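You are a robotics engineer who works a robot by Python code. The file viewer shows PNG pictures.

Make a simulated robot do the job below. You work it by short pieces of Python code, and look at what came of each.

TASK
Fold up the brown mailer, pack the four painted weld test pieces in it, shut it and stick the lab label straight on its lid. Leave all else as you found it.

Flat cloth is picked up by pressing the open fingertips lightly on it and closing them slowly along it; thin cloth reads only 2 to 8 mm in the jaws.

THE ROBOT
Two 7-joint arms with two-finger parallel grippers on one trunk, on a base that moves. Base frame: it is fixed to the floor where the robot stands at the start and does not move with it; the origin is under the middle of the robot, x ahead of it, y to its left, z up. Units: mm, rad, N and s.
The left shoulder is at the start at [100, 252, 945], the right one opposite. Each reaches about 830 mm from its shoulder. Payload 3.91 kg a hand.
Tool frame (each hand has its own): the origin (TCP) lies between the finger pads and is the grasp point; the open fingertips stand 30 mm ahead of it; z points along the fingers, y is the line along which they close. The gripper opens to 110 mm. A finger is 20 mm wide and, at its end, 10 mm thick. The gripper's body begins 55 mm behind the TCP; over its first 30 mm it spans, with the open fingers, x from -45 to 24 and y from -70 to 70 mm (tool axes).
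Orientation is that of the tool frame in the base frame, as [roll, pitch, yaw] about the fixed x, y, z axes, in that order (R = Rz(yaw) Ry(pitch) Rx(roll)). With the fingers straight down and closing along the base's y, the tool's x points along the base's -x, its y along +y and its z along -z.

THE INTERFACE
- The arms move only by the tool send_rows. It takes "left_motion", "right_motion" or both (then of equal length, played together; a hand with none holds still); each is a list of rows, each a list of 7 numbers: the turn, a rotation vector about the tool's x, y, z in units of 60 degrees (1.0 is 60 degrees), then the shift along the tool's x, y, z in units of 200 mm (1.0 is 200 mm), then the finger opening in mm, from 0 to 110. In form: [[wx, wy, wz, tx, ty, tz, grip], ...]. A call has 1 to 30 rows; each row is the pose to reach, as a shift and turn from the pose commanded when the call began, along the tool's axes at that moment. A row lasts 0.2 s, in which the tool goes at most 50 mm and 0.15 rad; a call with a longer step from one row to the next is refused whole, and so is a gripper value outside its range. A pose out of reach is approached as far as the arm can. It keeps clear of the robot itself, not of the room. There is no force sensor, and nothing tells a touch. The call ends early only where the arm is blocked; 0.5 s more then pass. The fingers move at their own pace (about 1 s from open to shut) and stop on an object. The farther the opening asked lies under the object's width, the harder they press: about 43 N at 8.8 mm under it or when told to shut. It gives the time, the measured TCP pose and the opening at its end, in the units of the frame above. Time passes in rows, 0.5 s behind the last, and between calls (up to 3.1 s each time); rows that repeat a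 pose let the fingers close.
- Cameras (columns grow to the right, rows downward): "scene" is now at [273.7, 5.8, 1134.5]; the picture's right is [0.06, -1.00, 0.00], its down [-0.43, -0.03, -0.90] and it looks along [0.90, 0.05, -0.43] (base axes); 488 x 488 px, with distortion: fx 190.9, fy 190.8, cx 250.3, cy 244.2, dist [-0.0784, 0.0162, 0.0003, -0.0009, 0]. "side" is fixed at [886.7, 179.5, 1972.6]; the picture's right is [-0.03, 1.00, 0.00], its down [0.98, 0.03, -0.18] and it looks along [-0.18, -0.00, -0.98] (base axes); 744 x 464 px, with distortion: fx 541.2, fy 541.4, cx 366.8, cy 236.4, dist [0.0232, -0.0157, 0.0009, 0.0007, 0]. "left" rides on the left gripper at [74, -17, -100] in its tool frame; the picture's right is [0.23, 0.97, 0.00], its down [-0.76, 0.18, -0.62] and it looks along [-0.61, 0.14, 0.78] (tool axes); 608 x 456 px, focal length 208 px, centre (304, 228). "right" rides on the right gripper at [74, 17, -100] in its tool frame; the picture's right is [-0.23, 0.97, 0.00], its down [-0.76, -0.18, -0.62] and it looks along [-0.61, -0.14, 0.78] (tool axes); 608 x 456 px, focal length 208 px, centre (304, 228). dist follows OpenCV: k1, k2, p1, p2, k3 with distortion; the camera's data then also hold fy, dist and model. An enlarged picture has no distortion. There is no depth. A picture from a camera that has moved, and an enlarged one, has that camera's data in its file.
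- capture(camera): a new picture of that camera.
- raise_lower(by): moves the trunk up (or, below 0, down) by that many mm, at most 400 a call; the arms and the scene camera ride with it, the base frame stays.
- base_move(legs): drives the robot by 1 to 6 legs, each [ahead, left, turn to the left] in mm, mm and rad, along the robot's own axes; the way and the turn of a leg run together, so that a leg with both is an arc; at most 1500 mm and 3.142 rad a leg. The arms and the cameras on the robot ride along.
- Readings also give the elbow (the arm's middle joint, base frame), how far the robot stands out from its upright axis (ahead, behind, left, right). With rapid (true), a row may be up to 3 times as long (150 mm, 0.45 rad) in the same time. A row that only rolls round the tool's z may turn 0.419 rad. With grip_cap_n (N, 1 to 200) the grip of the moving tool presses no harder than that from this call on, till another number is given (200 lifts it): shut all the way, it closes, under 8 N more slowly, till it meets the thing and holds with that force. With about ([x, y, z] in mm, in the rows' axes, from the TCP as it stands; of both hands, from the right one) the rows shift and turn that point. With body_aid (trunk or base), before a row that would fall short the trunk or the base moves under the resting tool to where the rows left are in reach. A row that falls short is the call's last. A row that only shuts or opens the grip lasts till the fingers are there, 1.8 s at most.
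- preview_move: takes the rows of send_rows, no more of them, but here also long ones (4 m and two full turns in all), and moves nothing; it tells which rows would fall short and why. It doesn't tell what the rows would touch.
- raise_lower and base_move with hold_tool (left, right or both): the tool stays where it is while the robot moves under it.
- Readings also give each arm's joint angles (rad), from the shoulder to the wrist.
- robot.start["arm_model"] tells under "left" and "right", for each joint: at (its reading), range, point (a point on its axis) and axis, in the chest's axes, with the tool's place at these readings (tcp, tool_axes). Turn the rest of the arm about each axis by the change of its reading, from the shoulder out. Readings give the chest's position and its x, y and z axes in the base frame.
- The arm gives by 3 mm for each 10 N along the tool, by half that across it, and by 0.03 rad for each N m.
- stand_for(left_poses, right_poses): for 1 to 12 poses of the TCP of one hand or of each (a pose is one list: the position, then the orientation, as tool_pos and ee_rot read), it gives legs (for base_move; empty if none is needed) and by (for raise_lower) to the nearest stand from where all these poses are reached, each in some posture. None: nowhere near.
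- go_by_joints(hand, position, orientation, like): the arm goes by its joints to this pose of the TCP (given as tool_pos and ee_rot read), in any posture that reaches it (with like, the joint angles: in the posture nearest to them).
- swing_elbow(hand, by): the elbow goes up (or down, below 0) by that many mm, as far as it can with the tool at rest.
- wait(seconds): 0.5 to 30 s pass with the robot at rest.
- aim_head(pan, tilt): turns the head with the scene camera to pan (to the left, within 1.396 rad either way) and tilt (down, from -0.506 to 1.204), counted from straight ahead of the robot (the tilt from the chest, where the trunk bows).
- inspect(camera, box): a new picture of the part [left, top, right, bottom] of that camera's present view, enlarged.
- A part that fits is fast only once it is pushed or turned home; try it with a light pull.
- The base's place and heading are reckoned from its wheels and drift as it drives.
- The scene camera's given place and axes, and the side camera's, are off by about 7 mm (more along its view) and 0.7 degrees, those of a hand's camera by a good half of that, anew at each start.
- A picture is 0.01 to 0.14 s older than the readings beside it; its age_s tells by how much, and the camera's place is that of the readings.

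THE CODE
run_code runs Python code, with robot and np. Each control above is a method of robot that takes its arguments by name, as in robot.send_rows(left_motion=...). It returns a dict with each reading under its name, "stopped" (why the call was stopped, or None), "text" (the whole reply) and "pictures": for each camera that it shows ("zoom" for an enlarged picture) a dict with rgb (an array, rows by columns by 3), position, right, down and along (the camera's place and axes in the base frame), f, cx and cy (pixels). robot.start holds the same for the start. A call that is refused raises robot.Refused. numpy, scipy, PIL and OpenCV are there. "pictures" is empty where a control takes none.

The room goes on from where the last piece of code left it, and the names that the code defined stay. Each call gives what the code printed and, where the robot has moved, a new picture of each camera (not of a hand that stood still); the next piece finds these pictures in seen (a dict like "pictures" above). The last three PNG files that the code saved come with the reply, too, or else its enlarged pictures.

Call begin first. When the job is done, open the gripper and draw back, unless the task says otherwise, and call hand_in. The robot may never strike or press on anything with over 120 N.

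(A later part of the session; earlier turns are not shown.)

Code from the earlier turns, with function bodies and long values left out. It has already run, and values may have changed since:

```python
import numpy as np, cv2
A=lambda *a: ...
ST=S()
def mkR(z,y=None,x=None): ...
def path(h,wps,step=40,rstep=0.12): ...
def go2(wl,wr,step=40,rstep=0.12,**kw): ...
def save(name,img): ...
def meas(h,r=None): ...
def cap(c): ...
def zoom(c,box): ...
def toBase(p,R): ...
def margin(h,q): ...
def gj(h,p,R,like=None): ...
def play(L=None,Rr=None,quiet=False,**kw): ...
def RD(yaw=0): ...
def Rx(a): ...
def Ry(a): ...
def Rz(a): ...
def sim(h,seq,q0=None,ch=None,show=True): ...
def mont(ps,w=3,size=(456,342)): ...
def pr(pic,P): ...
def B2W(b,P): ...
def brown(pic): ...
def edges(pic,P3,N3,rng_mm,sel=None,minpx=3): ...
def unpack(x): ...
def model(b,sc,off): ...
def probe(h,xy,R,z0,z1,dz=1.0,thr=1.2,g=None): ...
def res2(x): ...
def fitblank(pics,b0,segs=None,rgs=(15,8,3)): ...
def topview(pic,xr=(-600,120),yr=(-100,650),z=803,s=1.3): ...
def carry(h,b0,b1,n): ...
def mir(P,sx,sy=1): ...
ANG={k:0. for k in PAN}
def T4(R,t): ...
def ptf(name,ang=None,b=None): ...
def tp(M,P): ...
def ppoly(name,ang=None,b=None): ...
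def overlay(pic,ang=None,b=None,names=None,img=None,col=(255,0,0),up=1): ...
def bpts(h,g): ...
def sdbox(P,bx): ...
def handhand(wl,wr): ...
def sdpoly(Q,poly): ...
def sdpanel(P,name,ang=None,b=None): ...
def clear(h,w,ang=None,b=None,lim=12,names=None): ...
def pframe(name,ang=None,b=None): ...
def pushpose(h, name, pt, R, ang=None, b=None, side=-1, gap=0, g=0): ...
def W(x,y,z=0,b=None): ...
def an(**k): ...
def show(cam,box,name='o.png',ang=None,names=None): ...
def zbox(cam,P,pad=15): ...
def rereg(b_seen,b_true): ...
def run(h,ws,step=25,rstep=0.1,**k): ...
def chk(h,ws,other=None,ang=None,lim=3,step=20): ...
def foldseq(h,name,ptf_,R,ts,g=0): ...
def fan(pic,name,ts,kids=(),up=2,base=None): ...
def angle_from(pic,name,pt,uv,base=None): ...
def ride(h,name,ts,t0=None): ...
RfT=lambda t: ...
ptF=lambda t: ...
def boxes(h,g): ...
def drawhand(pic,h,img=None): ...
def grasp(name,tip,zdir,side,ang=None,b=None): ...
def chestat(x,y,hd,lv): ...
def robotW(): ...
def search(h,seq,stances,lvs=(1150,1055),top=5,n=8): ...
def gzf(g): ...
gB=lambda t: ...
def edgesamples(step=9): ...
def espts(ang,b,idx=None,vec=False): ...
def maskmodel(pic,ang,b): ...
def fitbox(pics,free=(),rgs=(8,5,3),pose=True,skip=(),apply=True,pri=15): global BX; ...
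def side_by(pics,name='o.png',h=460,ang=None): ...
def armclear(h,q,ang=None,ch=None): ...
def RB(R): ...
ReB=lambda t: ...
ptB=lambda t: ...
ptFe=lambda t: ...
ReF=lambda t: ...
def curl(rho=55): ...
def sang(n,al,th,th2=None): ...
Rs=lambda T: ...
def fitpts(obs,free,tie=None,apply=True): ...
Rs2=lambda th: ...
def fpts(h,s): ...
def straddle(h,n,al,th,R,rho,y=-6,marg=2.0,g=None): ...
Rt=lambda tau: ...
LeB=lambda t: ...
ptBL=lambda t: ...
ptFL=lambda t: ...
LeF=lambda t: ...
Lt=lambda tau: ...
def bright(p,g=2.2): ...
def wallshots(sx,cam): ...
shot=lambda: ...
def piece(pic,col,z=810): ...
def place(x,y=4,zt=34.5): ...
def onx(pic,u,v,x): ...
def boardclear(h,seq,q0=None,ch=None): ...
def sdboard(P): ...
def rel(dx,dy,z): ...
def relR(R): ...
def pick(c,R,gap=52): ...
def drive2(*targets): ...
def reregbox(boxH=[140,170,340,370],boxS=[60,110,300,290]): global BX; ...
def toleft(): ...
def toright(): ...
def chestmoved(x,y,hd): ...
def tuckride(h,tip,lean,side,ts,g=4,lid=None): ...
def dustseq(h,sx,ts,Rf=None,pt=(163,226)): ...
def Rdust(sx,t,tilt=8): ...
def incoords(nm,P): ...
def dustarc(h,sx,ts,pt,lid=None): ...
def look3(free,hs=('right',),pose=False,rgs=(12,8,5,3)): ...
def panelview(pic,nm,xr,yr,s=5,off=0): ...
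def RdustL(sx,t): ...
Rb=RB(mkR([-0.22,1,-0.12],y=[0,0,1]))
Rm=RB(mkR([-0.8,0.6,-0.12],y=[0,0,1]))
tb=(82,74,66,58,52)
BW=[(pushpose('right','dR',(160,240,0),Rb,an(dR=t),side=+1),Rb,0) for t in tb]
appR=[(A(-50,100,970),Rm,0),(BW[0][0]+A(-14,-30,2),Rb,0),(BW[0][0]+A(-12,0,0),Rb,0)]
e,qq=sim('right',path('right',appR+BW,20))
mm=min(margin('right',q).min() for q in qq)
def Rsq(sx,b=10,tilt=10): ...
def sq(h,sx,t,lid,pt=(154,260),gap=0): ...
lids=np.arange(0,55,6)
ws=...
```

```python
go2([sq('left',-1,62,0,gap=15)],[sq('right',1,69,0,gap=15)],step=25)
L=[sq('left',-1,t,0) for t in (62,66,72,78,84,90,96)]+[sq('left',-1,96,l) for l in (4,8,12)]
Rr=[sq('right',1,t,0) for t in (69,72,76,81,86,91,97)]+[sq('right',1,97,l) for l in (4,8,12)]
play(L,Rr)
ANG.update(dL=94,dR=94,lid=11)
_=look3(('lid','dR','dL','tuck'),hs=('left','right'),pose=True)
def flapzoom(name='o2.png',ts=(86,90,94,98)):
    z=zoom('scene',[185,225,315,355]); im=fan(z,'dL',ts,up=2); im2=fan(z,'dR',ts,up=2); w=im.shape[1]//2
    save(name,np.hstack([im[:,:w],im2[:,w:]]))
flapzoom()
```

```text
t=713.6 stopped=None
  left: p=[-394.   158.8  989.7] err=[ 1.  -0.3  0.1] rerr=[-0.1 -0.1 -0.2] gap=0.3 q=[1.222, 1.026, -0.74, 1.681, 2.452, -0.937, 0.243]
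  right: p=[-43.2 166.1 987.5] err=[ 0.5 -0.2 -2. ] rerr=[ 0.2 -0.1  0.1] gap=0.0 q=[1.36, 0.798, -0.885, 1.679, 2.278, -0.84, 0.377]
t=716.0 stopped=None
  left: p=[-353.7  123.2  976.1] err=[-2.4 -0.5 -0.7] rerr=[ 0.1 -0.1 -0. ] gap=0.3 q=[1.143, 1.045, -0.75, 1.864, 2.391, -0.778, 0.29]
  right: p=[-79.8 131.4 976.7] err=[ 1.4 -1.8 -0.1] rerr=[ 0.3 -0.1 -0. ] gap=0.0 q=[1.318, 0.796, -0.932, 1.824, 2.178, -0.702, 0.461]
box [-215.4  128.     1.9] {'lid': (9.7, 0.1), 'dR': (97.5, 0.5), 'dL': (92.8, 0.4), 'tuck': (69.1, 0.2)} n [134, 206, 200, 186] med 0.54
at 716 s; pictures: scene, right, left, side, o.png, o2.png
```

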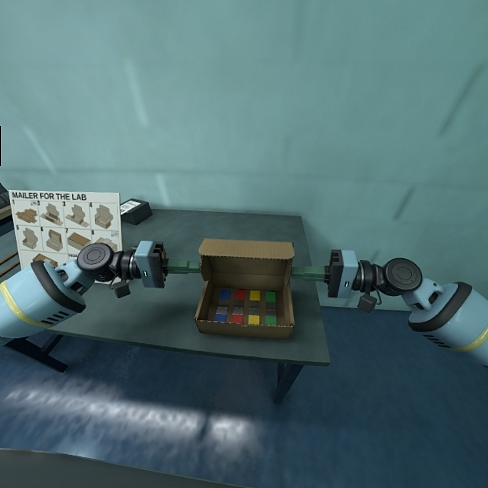

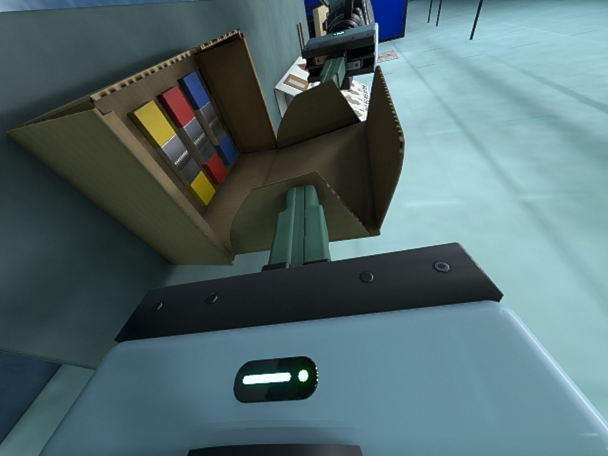

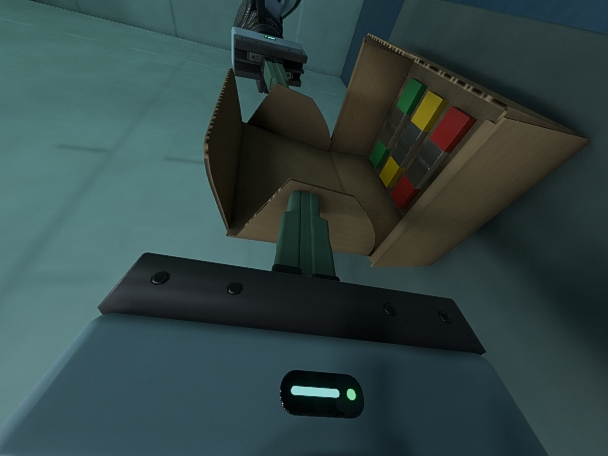

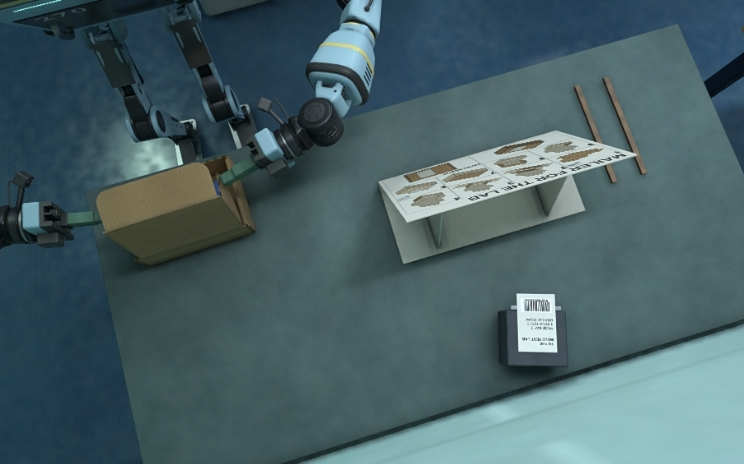

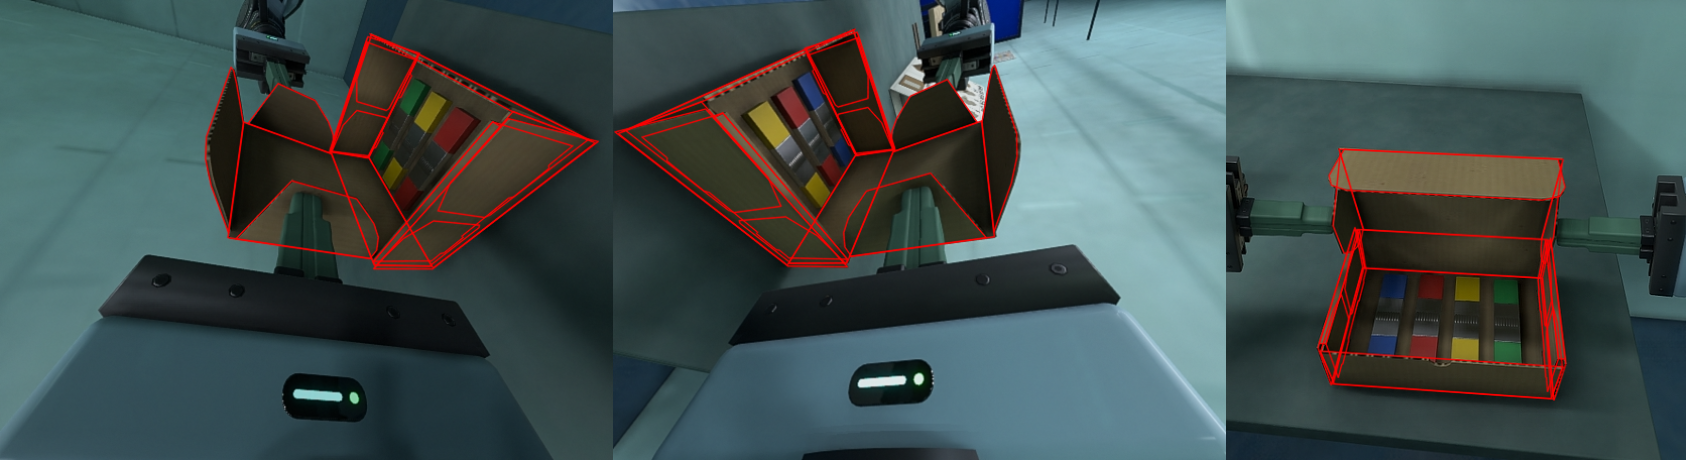

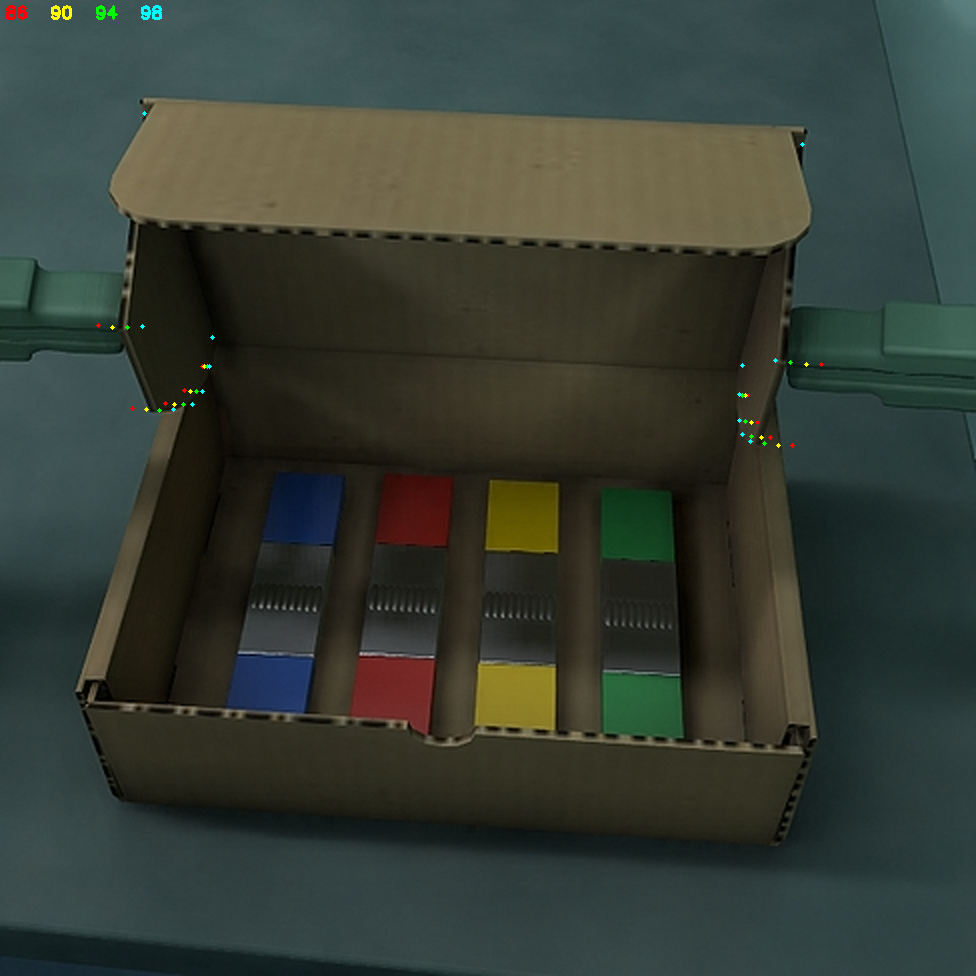

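```python
ls=(16,20,24,28,32)
play([sq('left',-1,97,l) for l in ls],[sq('right',1,97,l) for l in ls])
ANG.update(lid=29)
_=look3(('lid','dR','dL','tuck','B'),hs=('left','right'),pose=True)
for h,nm in (('left','dL'),('right','dR')):
    p,R=meas(h); print(h,incoords(nm,p+30*R[:,2]))
flapzoom()
```

```text
t=717.4 stopped=None
  left: p=[-348.9   95.3  945.8] err=[ 0.7 -0.9 -1.6] rerr=[ 0.1 -0.1  0. ] gap=0.3 q=[1.037, 1.089, -0.757, 1.937, 2.428, -0.712, 0.192]
  right: p=[-77.  104.8 948. ] err=[ 2.4 -0.5  0.6] rerr=[ 0.3 -0.1  0.1] gap=0.0 q=[1.236, 0.846, -0.951, 1.901, 2.19, -0.642, 0.396]
box [-215.7  128.     2. ] {'lid': (35.7, 1.2), 'dR': (52.1, 1.1), 'dL': (111.8, 6.9), 'tuck': (67.2, 1.4), 'B': (91.4, 1.2)} n [61, 100, 153, 144] med 0.71
left [-145.7  261.9  -12.7]
right [139.  263.7  23. ]
at 717 s; pictures: scene, right, left, side, o.png, o2.png
```

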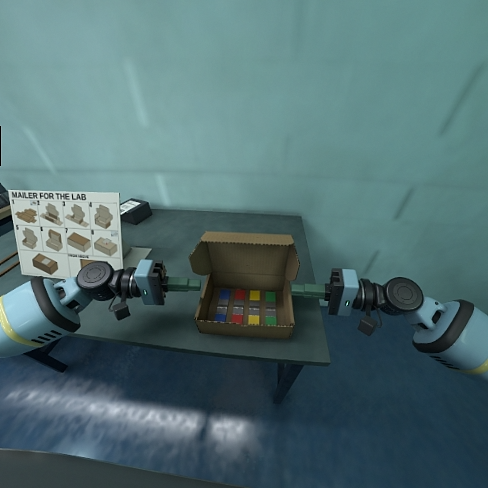

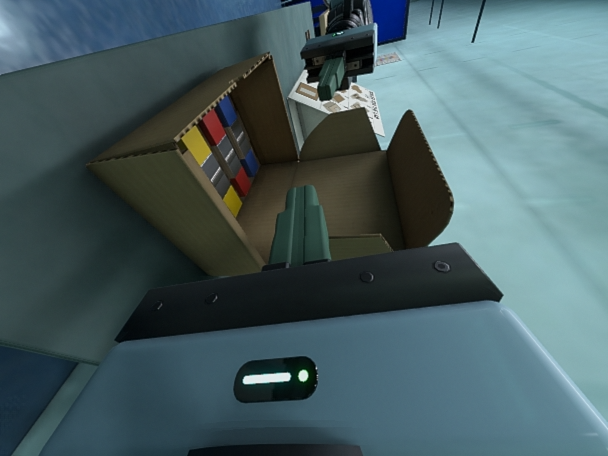

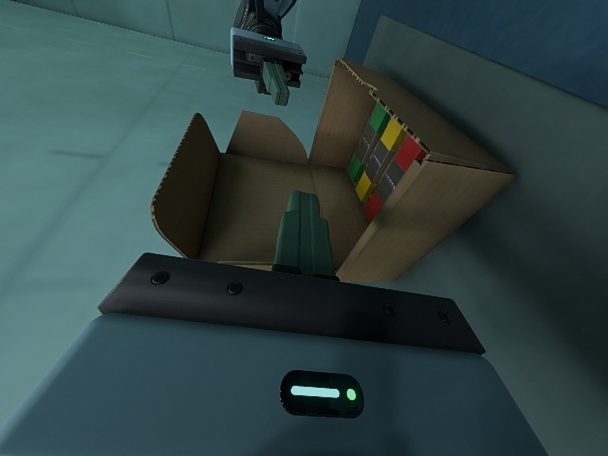

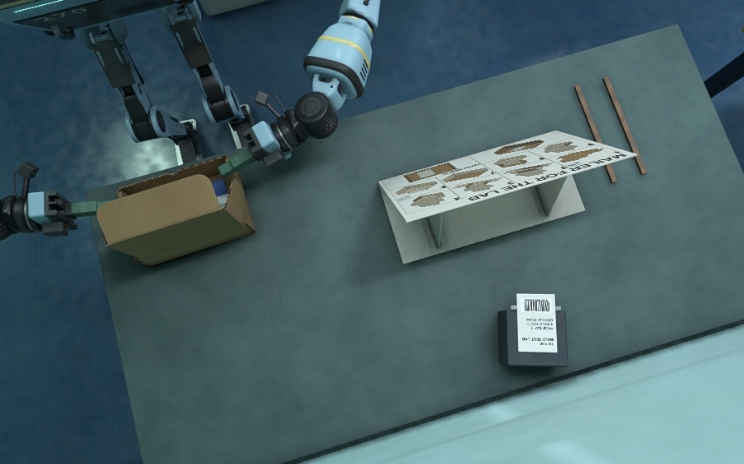

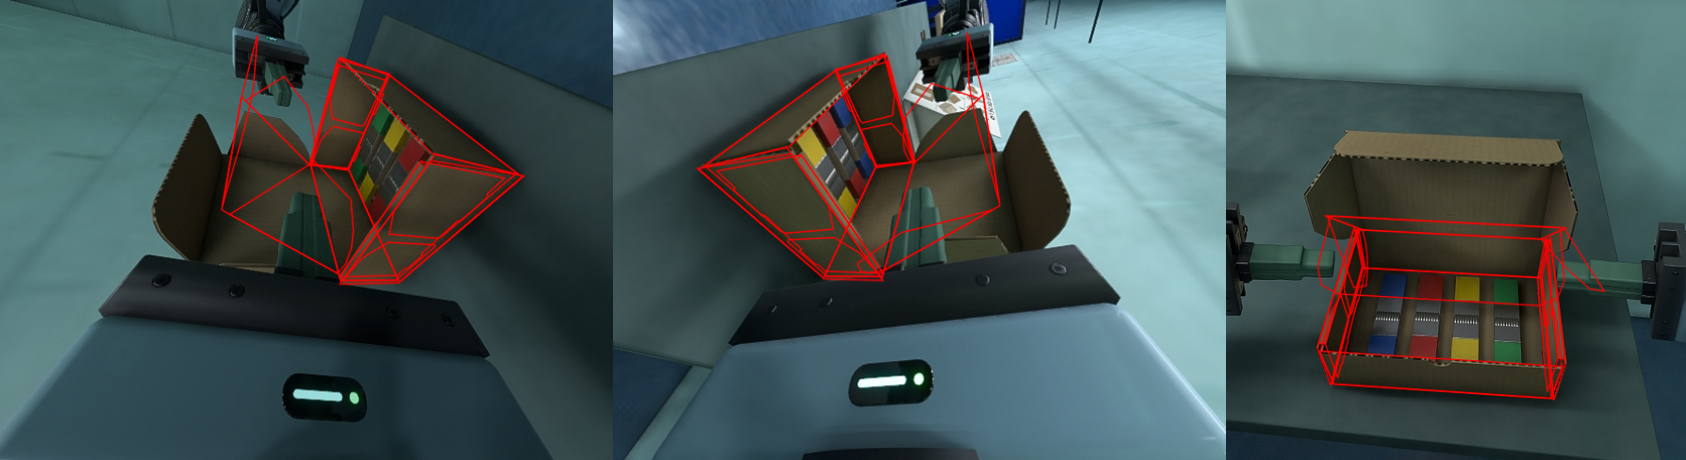

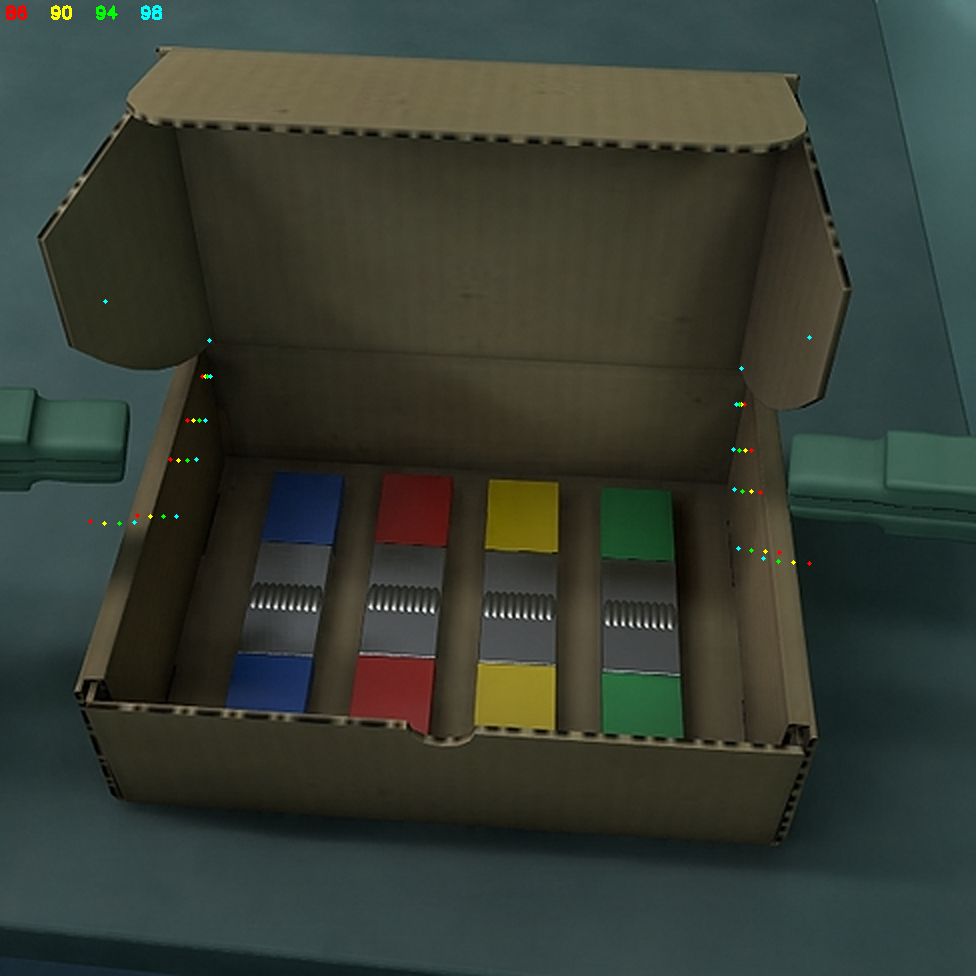

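```python
ANG.update(lid=0.5,dL=64,dR=73,B=91,tuck=70)
_=look3(('lid','dR','dL','tuck','B'),hs=('left','right'),pose=True)
def zat(cam,P,half):
    pic=cap(cam); u=pr(pic,A([P]))[0]; return zoom(cam,[int(u[0]-half),int(u[1]-half),int(u[0]+half),int(u[1]+half)])
a=zat('scene',W(-110,70,80),14); b=zat('scene',W(110,70,80),14)
c=zat('left',W(110,70,80),30); d=zat('right',W(-110,70,80),30)
f=lambda p:np.clip(cv2.resize(p['rgb'],(480,480)).astype(float)*1.7,0,255)
save('o2.png',np.vstack([np.hstack([f(a),f(b)]),np.hstack([f(d),f(c)])]))
```

```text
box [-215.6  127.9    2. ] {'lid': (1.5, 0.6), 'dR': (80.0, 0.4), 'dL': (66.1, 0.5), 'tuck': (69.0, 0.3), 'B': (90.3, 0.4)} n [117, 225, 181, 183] med 0.52
at 717 s; pictures: o.png, o2.png
```

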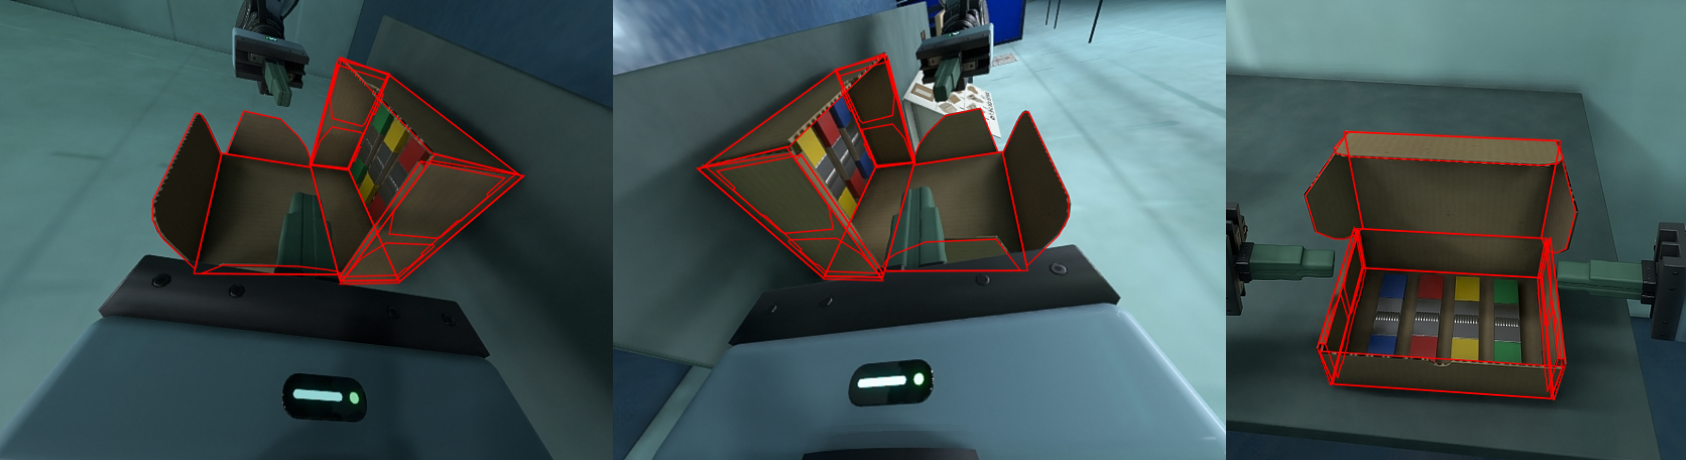

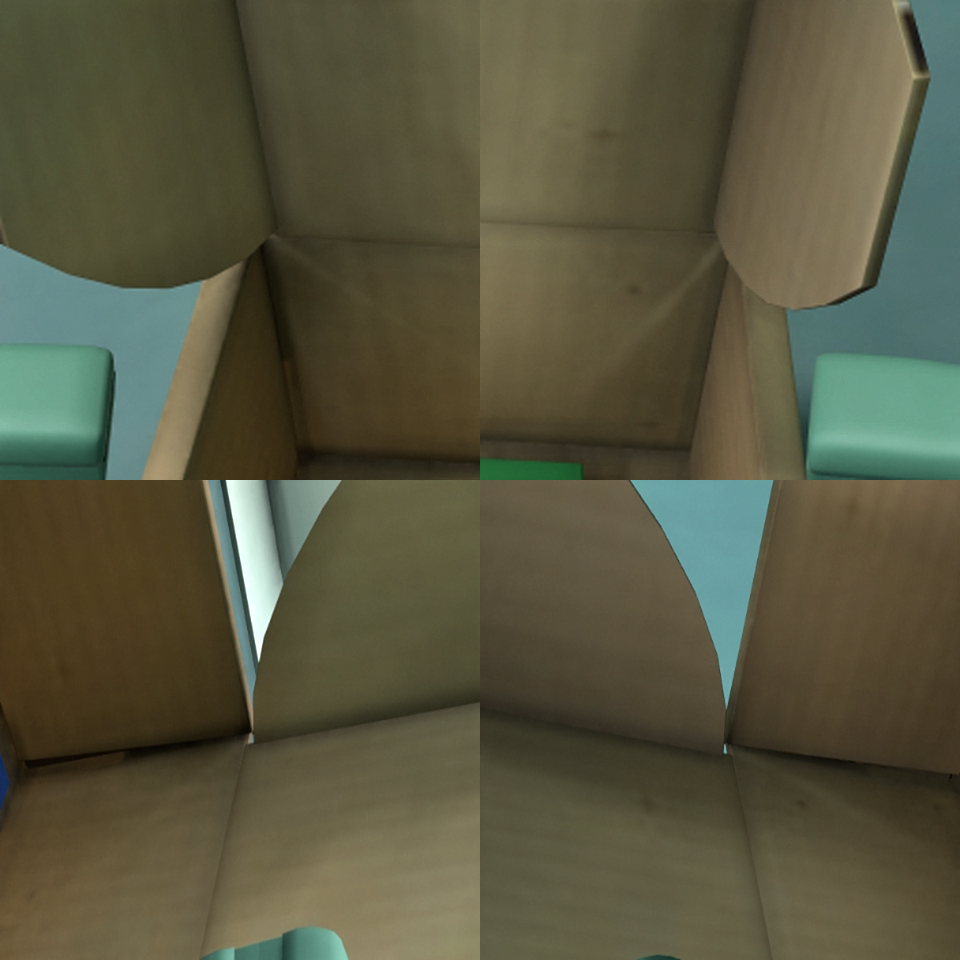

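```python
def Vpose(sx,lid,t,al=15,g=46,s=114,gapL=0,out=0):
    M=ptf('lid',an(lid=lid)); a=np.radians(al); tt=np.radians(t)
    z=A(-sx*np.cos(a),0,np.sin(a)); R=M[:3,:3]@mkR(z,x=[0,1,0])
    cz=-1.4-gapL+g/2*np.cos(a); D=cz+g/2*np.cos(a)
    cx=sx*(107.5+D/np.tan(tt)+1.4/np.sin(tt)-g/2*np.sin(a)+out-0.7)
    c=M[:3,:3]@A(cx,153.7+s,cz)+M[:3,3]
    return (c-30*R[:,2],R,g)
alf=lambda l:np.interp(l,[0,30],[13,22])
VW={}
for h,sx in (('left',-1),('right',1)):
    p,R=ST.cmd[h]; l0=ANG['lid']
    v0=Vpose(sx,l0,96,13,gapL=4,out=48)
    mid=(p+A(sx*55,-10,40),R,0)
    VW[h]=[mid,(v0[0]+A(sx*5,-35,15),RB(mkR([-sx*np.cos(.2),0.05,-np.sin(.2)],x=[0,0,1])),46),v0]
    seq=VW[h]+[Vpose(sx,l0,96,13,gapL=3)]+[Vpose(sx,l,96,alf(l)) for l in np.arange(4,56,5)]
    s_=path(h,seq,15); sim(h,s_)
    if h=='left': boardclear(h,s_,None,None)
    chk(h,VW[h],lim=8)
    print([clear(h,Vpose(sx,l,96,alf(l)),an(dL=96,dR=96,lid=l),lim=14) for l in (4,54)])
```

```text
left worst err 0.0 min margins [1.65, 0.94, 1.88, 0.57, 0.44, 0.36, 1.02] end q [1.07, 0.7, -0.46, 1.65, 2.07, -1.45, 1.03]
left worst err 0.0 min margins [1.65, 0.94, 1.88, 0.57, 0.44, 0.36, 1.02] end q [1.07, 0.7, -0.46, 1.65, 2.07, -1.45, 1.03]
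  board clearance (-4, 'wrist') elbow x min -714.0
left worst err 0.0 min margins [1.64, 1.02, 1.88, 0.57, 0.41, 0.36, 1.03] end q [1.32, 0.62, -0.5, 1.13, 2.36, -1.64, 1.73]
  near: {('wrist', 'board'): -18.1} hands: (220.3, 'tip-1', 'tip1')
[[(-0.6, 'tip1', 'dL'), (0.2, 'tip-1', 'lid'), (10.1, 'fin-1', 'lid'), (10.2, 'fin-1', 'dL')], [(-0.6, 'tip1', 'dL'), (0.2, 'tip-1', 'lid'), (9.3, 'fin-1', 'lid'), (10.7, 'fin-1', 'dL')]]
right worst err 0.0 min margins [1.54, 0.74, 1.66, 0.55, 0.53, 0.47, 0.97] end q [1.22, 0.5, -0.65, 1.58, 1.97, -1.38, 1.08]
right worst err 0.0 min margins [1.54, 0.83, 1.66, 0.55, 0.52, 0.47, 0.97] end q [1.43, 0.43, -0.67, 1.07, 2.34, -1.54, 1.71]
  near: {} hands: (220.1, 'tip-1', 'tip1')
[[(-0.8, 'tip-1', 'dR'), (-0.2, 'tip1', 'lid'), (9.9, 'fin1', 'dR'), (10.0, 'fin1', 'lid')], [(-0.8, 'tip-1', 'dR'), (-0.2, 'tip1', 'lid'), (8.9, 'fin1', 'lid'), (10.3, 'fin1', 'dR')]]
at 717 s; pictures: none, as the robot has not moved
```

```python
def Vpose(sx,lid,t,al=15,lam=0,g=46,s=112,gapL=0,out=0):
    h='right' if sx>0 else 'left'
    M=ptf('lid',an(lid=lid)); a=np.radians(al); tt=np.radians(t); l=np.radians(lam)
    z=A(-sx*np.cos(a)*np.cos(l),-np.cos(a)*np.sin(l),np.sin(a)); Rl=mkR(z,x=[-sx*np.sin(l),np.cos(l),0])
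    C=np.array([[x,y,0] for x in(-7,7) for y in (g/2,g/2+10)]); P1=C@Rl.T; P2=(C*[1,-1,1])@Rl.T
    U,Lo=(P1,P2) if P1[:,2].mean()<0 else (P2,P1)
    cz=-1.4-gapL-U[:,2].max()
    need=107.5+(cz+Lo[:,2])/np.tan(tt)+1.4/np.sin(tt)-sx*Lo[:,0]; k=need.argmax()
    cx=sx*(need[k]+out-1.0); cy=153.7+s-Lo[:,1].mean()
    c=M[:3,:3]@A(cx,cy,cz)+M[:3,3]; R=M[:3,:3]@Rl
    return (c-30*R[:,2],R,g)
alf=lambda l:np.interp(l,[0,30],[16,22]); lamf=lambda l:np.interp(l,[8,45],[38,5])
for h,sx in (('left',-1),('right',1)):
    p,R=ST.cmd[h]; l0=ANG['lid']
    v0=Vpose(sx,l0,96,16,38,gapL=4,out=42)
    VW[h]=[(p+A(sx*45,-10,50),R,0),(v0[0]+A(sx*15,-40,45),RB(mkR([-sx*np.cos(.65),0.0,-np.sin(.65)],x=[0,0,1])),46),(v0[0]+A(sx*5,0,30),v0[1],46),v0]
    seq=VW[h]+[Vpose(sx,l0,96,16,38,gapL=3)]+[Vpose(sx,l,96,alf(l),lamf(l)) for l in np.arange(4,56,5)]
    s_=path(h,seq,15); sim(h,s_)
    if h=='left': boardclear(h,s_,None,None)
    chk(h,VW[h],lim=8)
    print([clear(h,Vpose(sx,l,96,alf(l),lamf(l)),an(dL=96,dR=96,lid=l),lim=14) for l in (4,30,54)])
    w=Vpose(sx,4,96,16,38); print([incoords('lid',w[0]+30*w[1][:,2]+k*23*w[1][:,1]).round() for k in (1,-1)])
```

```text
left worst err 0.0 min margins [1.21, 1.1, 1.52, 0.54, 0.44, 0.33, 0.76] end q [1.17, 0.85, -0.67, 1.71, 2.16, -1.25, 1.03]
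left worst err 0.0 min margins [1.21, 1.1, 1.52, 0.54, 0.44, 0.33, 0.76] end q [1.17, 0.85, -0.67, 1.71, 2.16, -1.25, 1.03]
  board clearance (45, 'wrist') elbow x min -715.0
left worst err 0.0 min margins [1.2, 1.14, 1.56, 0.54, 0.43, 0.33, 0.76] end q [1.73, 0.75, -1.0, 1.25, 2.15, -1.63, 2.0]
  near: {} hands: (217.9, 'tip-1', 'tip1')
[[(-0.9, 'tip1', 'dL'), (0.2, 'tip-1', 'lid'), (7.4, 'fin-1', 'lid'), (8.7, 'fin-1', 'dL')], [(-0.9, 'tip1', 'dL'), (0.2, 'tip-1', 'lid'), (9.2, 'fin-1', 'lid'), (10.5, 'fin-1', 'dL')], [(-0.9, 'tip1', 'dL'), (0.2, 'tip-1', 'lid'), (9.3, 'fin-1', 'lid'), (10.6, 'fin-1', 'dL')]]
[array([-108.,  263.,   48.]), array([-98., 257.,   3.])]
right worst err 0.0 min margins [1.11, 0.84, 1.44, 0.53, 0.68, 0.42, 0.68] end q [1.29, 0.61, -0.81, 1.65, 2.03, -1.21, 1.12]
right worst err 0.0 min margins [1.11, 0.91, 1.45, 0.53, 0.66, 0.43, 0.69] end q [1.81, 0.51, -1.12, 1.15, 2.14, -1.55, 2.03]
  near: {} hands: (217.8, 'tip-1', 'tip1')
[[(-1.1, 'tip-1', 'dR'), (-0.2, 'tip1', 'lid'), (6.9, 'fin1', 'lid'), (8.2, 'fin1', 'dR')], [(-1.1, 'tip-1', 'dR'), (-0.2, 'tip1', 'lid'), (8.8, 'fin1', 'lid'), (10.1, 'fin1', 'dR')], [(-1.1, 'tip-1', 'dR'), (-0.2, 'tip1', 'lid'), (8.8, 'fin1', 'lid'), (10.2, 'fin1', 'dR')]]
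[array([ 98., 257.,   3.]), array([108., 263.,  48.])]
at 717 s; pictures: none, as the robot has not moved
```

```python
alf=lambda l:np.interp(l,[0,30],[20,24])
S={}
for h,sx in (('left',-1),('right',1)):
    p,R=ST.cmd[h]; l0=ANG['lid']
    v0=Vpose(sx,l0,96,20,38,gapL=7,out=40)
    VW[h]=[(p+A(sx*45,-10,50),R,0),(v0[0]+A(sx*15,-40,45),RB(mkR([-sx*np.cos(.65),0.0,-np.sin(.65)],x=[0,0,1])),46),(v0[0]+A(sx*5,0,30),v0[1],46),v0]
    S[h]=[Vpose(sx,l0,96,20,38,gapL=7,out=o) for o in (30,20,12,6,0)]+[Vpose(sx,l,96,alf(l),lamf(l)) for l in (3,6,9,12,15,17)]
    s_=path(h,VW[h]+S[h],15); e,_=sim(h,s_); assert e<1
    if h=='left': assert boardclear(h,s_,None,None)[0]>25
go2(VW['left'],VW['right'],step=25)
_=look3(('lid','dR','dL'),hs=('left','right'),pose=True)
```

```text
left worst err 0.0 min margins [1.17, 1.04, 1.46, 0.54, 0.44, 0.25, 0.76] end q [1.65, 0.8, -1.02, 1.48, 2.18, -1.41, 1.83]
left worst err 0.0 min margins [1.17, 1.04, 1.46, 0.54, 0.44, 0.25, 0.76] end q [1.65, 0.8, -1.02, 1.48, 2.18, -1.41, 1.83]
  board clearance (44, 'wrist') elbow x min -715.0
right worst err 0.0 min margins [1.09, 0.77, 1.42, 0.54, 0.68, 0.34, 0.69] end q [1.7, 0.53, -1.07, 1.38, 2.09, -1.38, 1.89]
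t=722.4 stopped=None
  left: p=[-381.9  190.  1002.6] err=[ 0.6 -1.5  0.6] rerr=[-0.1  0.2  0. ] gap=45.9 q=[1.817, 0.714, -1.148, 1.147, 2.241, -1.663, 1.932]
  right: p=[ -52.2  203.6 1001.6] err=[ 1.4  0.6 -0.4] rerr=[0.1 0.  0.1] gap=45.5 q=[1.925, 0.473, -1.337, 1.03, 2.318, -1.56, 1.911]
box [-215.6  127.9    1.9] {'lid': (1.5, 0.1), 'dR': (79.9, 0.4), 'dL': (66.1, 0.6)} n [123, 230, 106, 132] med 0.49
at 722 s; pictures: scene, right, left, side, o.png
```

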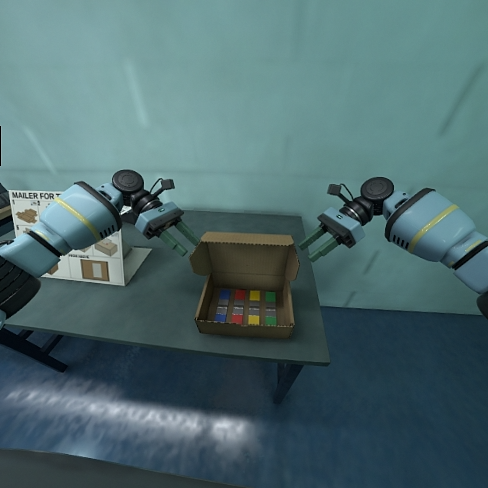

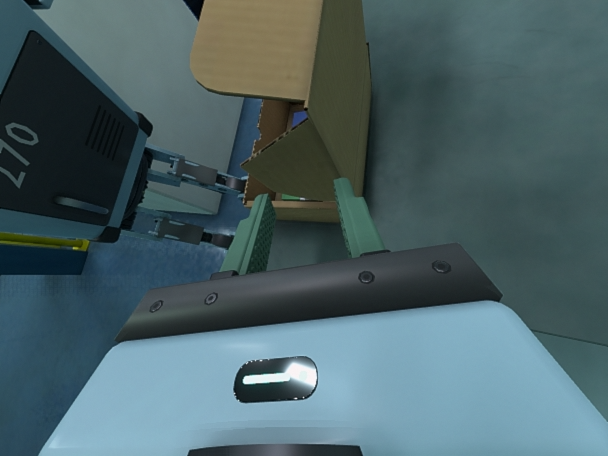

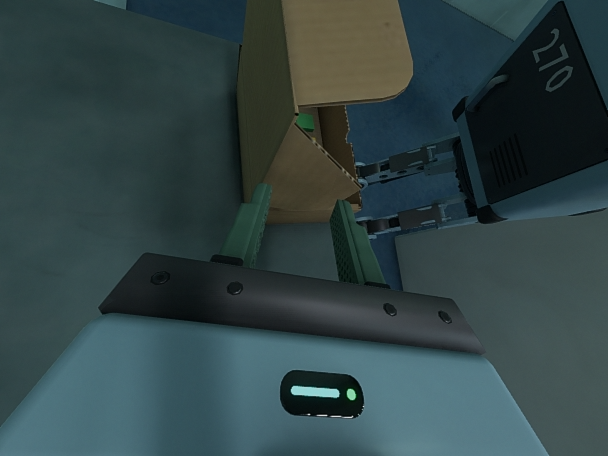

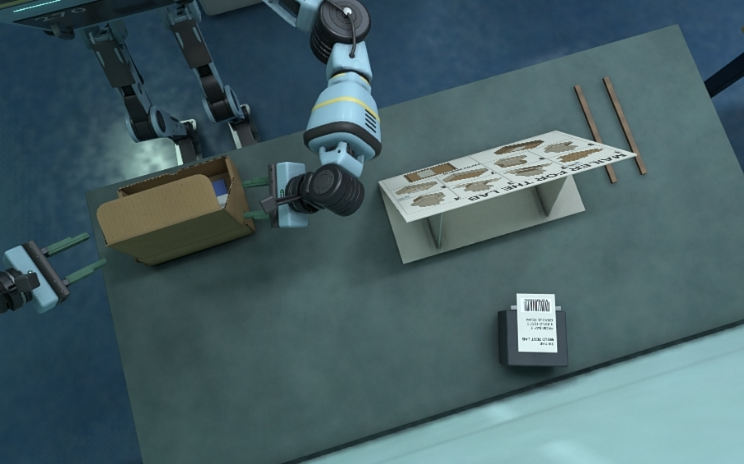

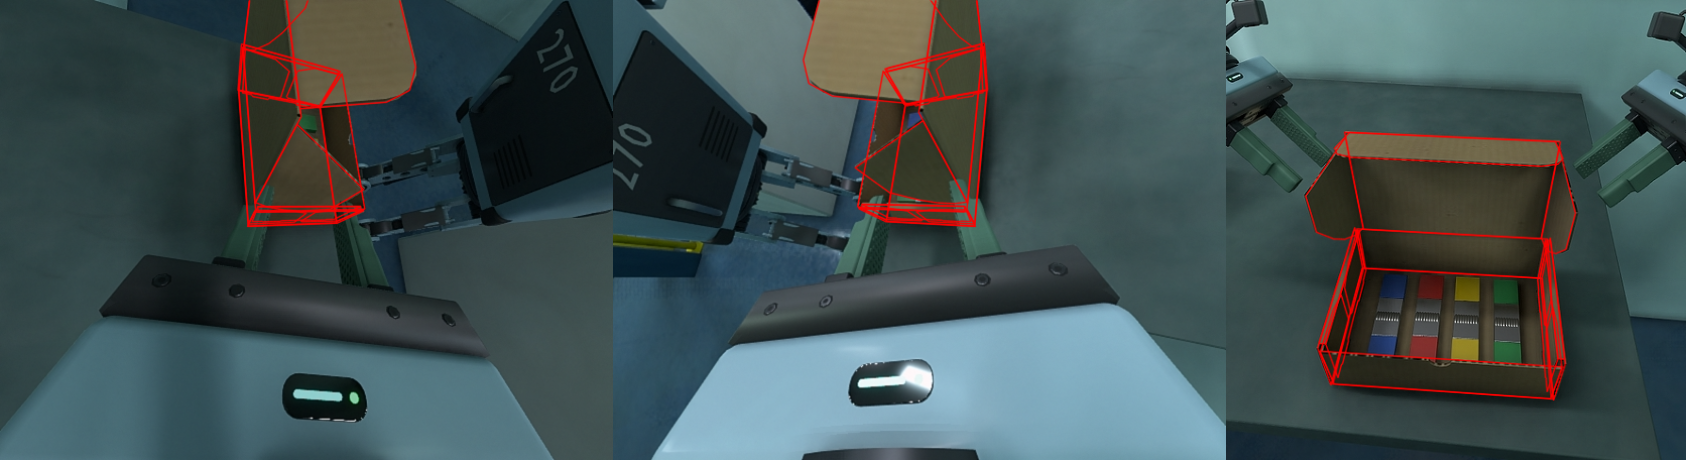

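```python
play(S['left'],S['right'])
ANG.update(lid=16,dL=94,dR=95)
_=look3(('lid','dR','dL','B'),hs=('left','right'),pose=True)
flapzoom()
```

```text
t=724.9 stopped=None
  left: p=[-340.3  156.1  991.9] err=[-0.   0.4  0.6] rerr=[0.2 0.1 0.1] gap=46.4 q=[1.686, 0.82, -1.084, 1.491, 2.215, -1.384, 1.81]
  right: p=[-91.6 163.3 992.1] err=[ 1.7 -1.1  0.8] rerr=[ 0.2 -0.1  0.3] gap=45.6 q=[1.834, 0.585, -1.295, 1.391, 2.26, -1.269, 1.812]
box [-215.7  128.2    1.8] {'lid': (18.0, 0.2), 'dR': (99.1, 0.6), 'dL': (95.9, 0.5), 'B': (90.2, 0.2)} n [101, 206, 146, 127] med 0.64
at 725 s; pictures: scene, right, left, side, o.png, o2.png
```

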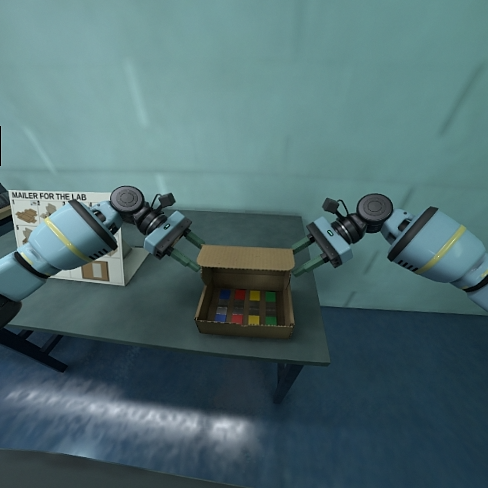

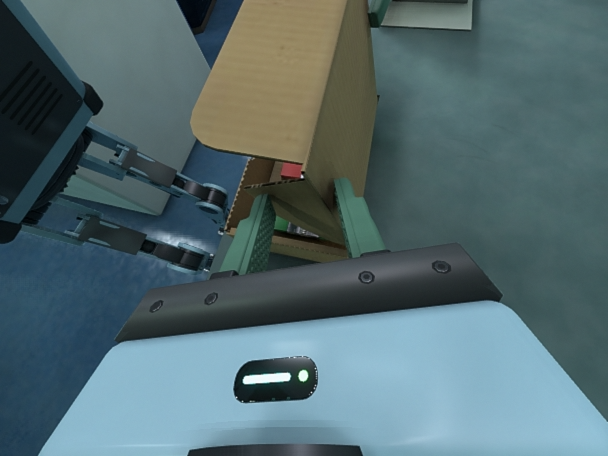

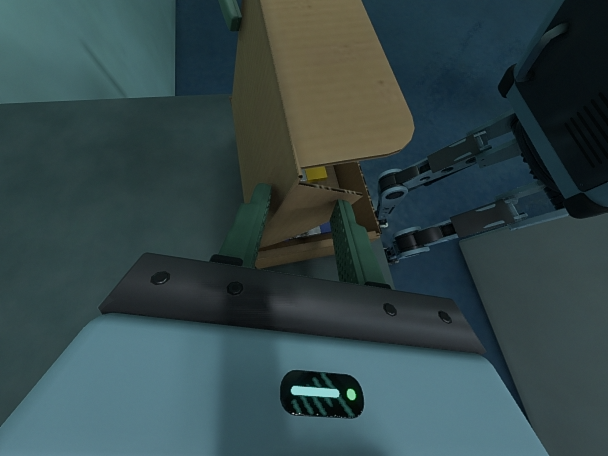

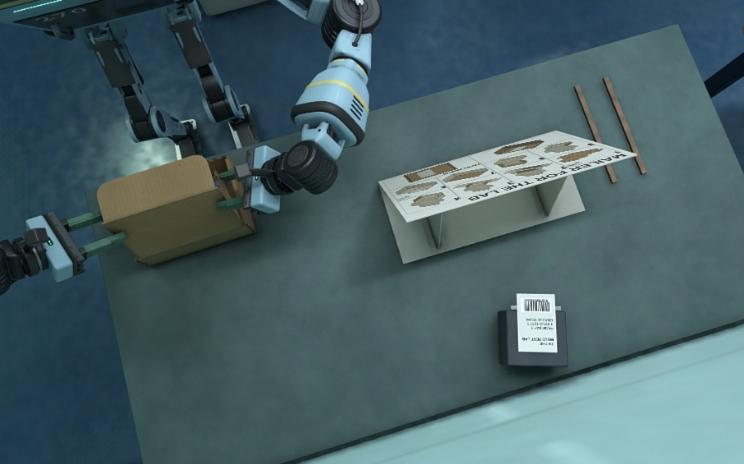

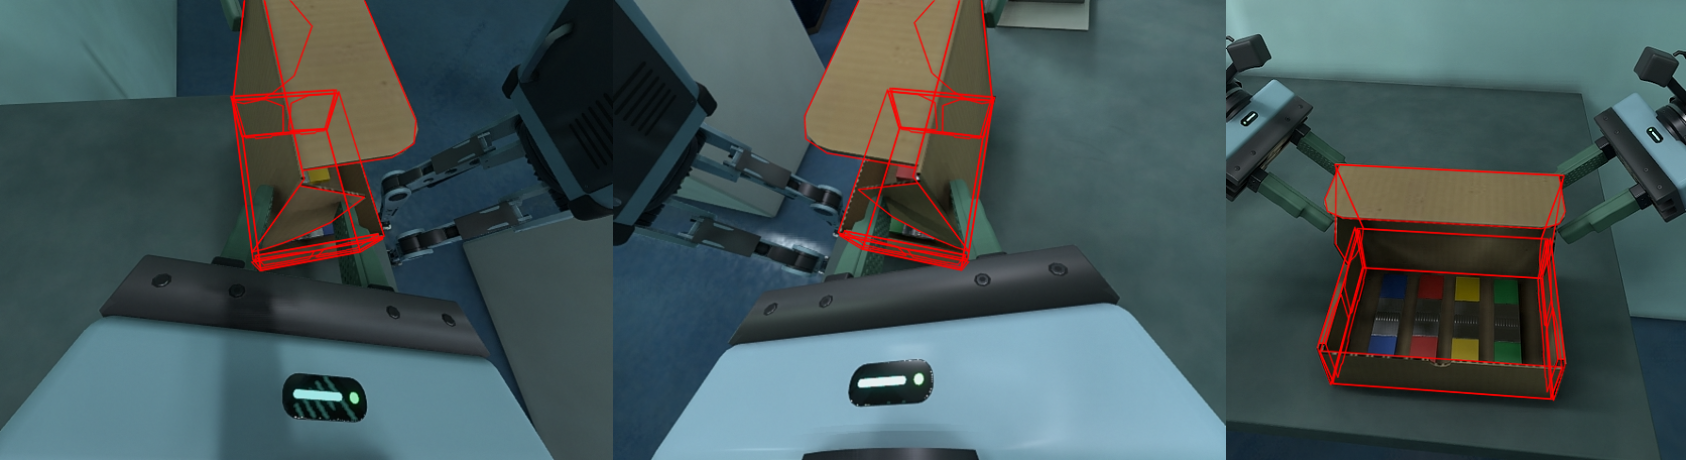

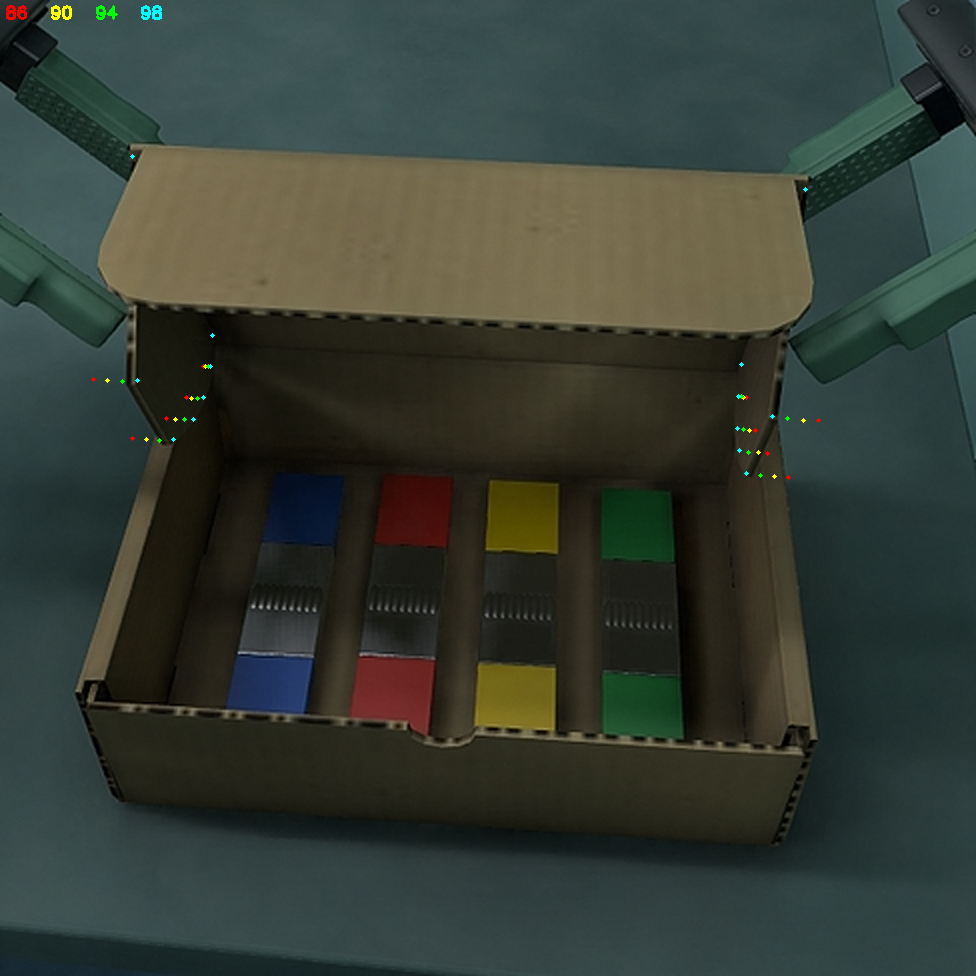

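```python
ls=(20,24,28,32,36)
r=play([Vpose(-1,l,95,alf(l),lamf(l)) for l in ls],[Vpose(1,l,94,alf(l),lamf(l)) for l in ls])
errs=[np.linalg.norm(meas(h)[0]-ST.cmd[h][0]) for h in ('left','right')]; print(errs)
if max(errs)<4:
    ls=(40,44,47,50,52)
    play([Vpose(-1,l,95,alf(l),lamf(l)) for l in ls],[Vpose(1,l,94,alf(l),lamf(l)) for l in ls])
    ANG.update(lid=52)
else: ANG.update(lid=36)
ANG.update(dL=95,dR=96)
_=look3(('lid','tuck','B'),hs=('left','right'),pose=True)
```

```text
t=726.4 stopped=None
  left: p=[-340.   126.6  968. ] err=[-0.8  0.4  0.4] rerr=[-0.1  0.2  0.1] gap=46.3 q=[1.464, 0.881, -0.948, 1.604, 2.283, -1.281, 1.344]
  right: p=[-89.1 132.5 966.9] err=[ 2.5 -1.4 -0.7] rerr=[ 0.3  0.1 -0.1] gap=46.0 q=[1.62, 0.667, -1.154, 1.545, 2.272, -1.154, 1.374]
[np.float64(1.016622464953175), np.float64(2.924244700932865)]
t=728.0 stopped=None
  left: p=[-339.6  105.8  942.1] err=[-1.6 -0.6 -0.2] rerr=[ 0.2  0.1 -0.2] gap=46.3 q=[1.335, 0.913, -0.895, 1.681, 2.281, -1.215, 0.99]
  right: p=[-90.4 112.5 942.6] err=[ 1.1 -1.5  0.3] rerr=[-0.  -0.  -0.1] gap=46.0 q=[1.508, 0.703, -1.112, 1.63, 2.241, -1.091, 1.052]
box [-215.2  127.2    1.6] {'lid': (50.9, 0.2), 'tuck': (69.6, 0.2), 'B': (91.3, 0.2)} n [124, 169, 125, 118] med 0.51
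at 728 s; pictures: scene, right, left, side, o.png
```

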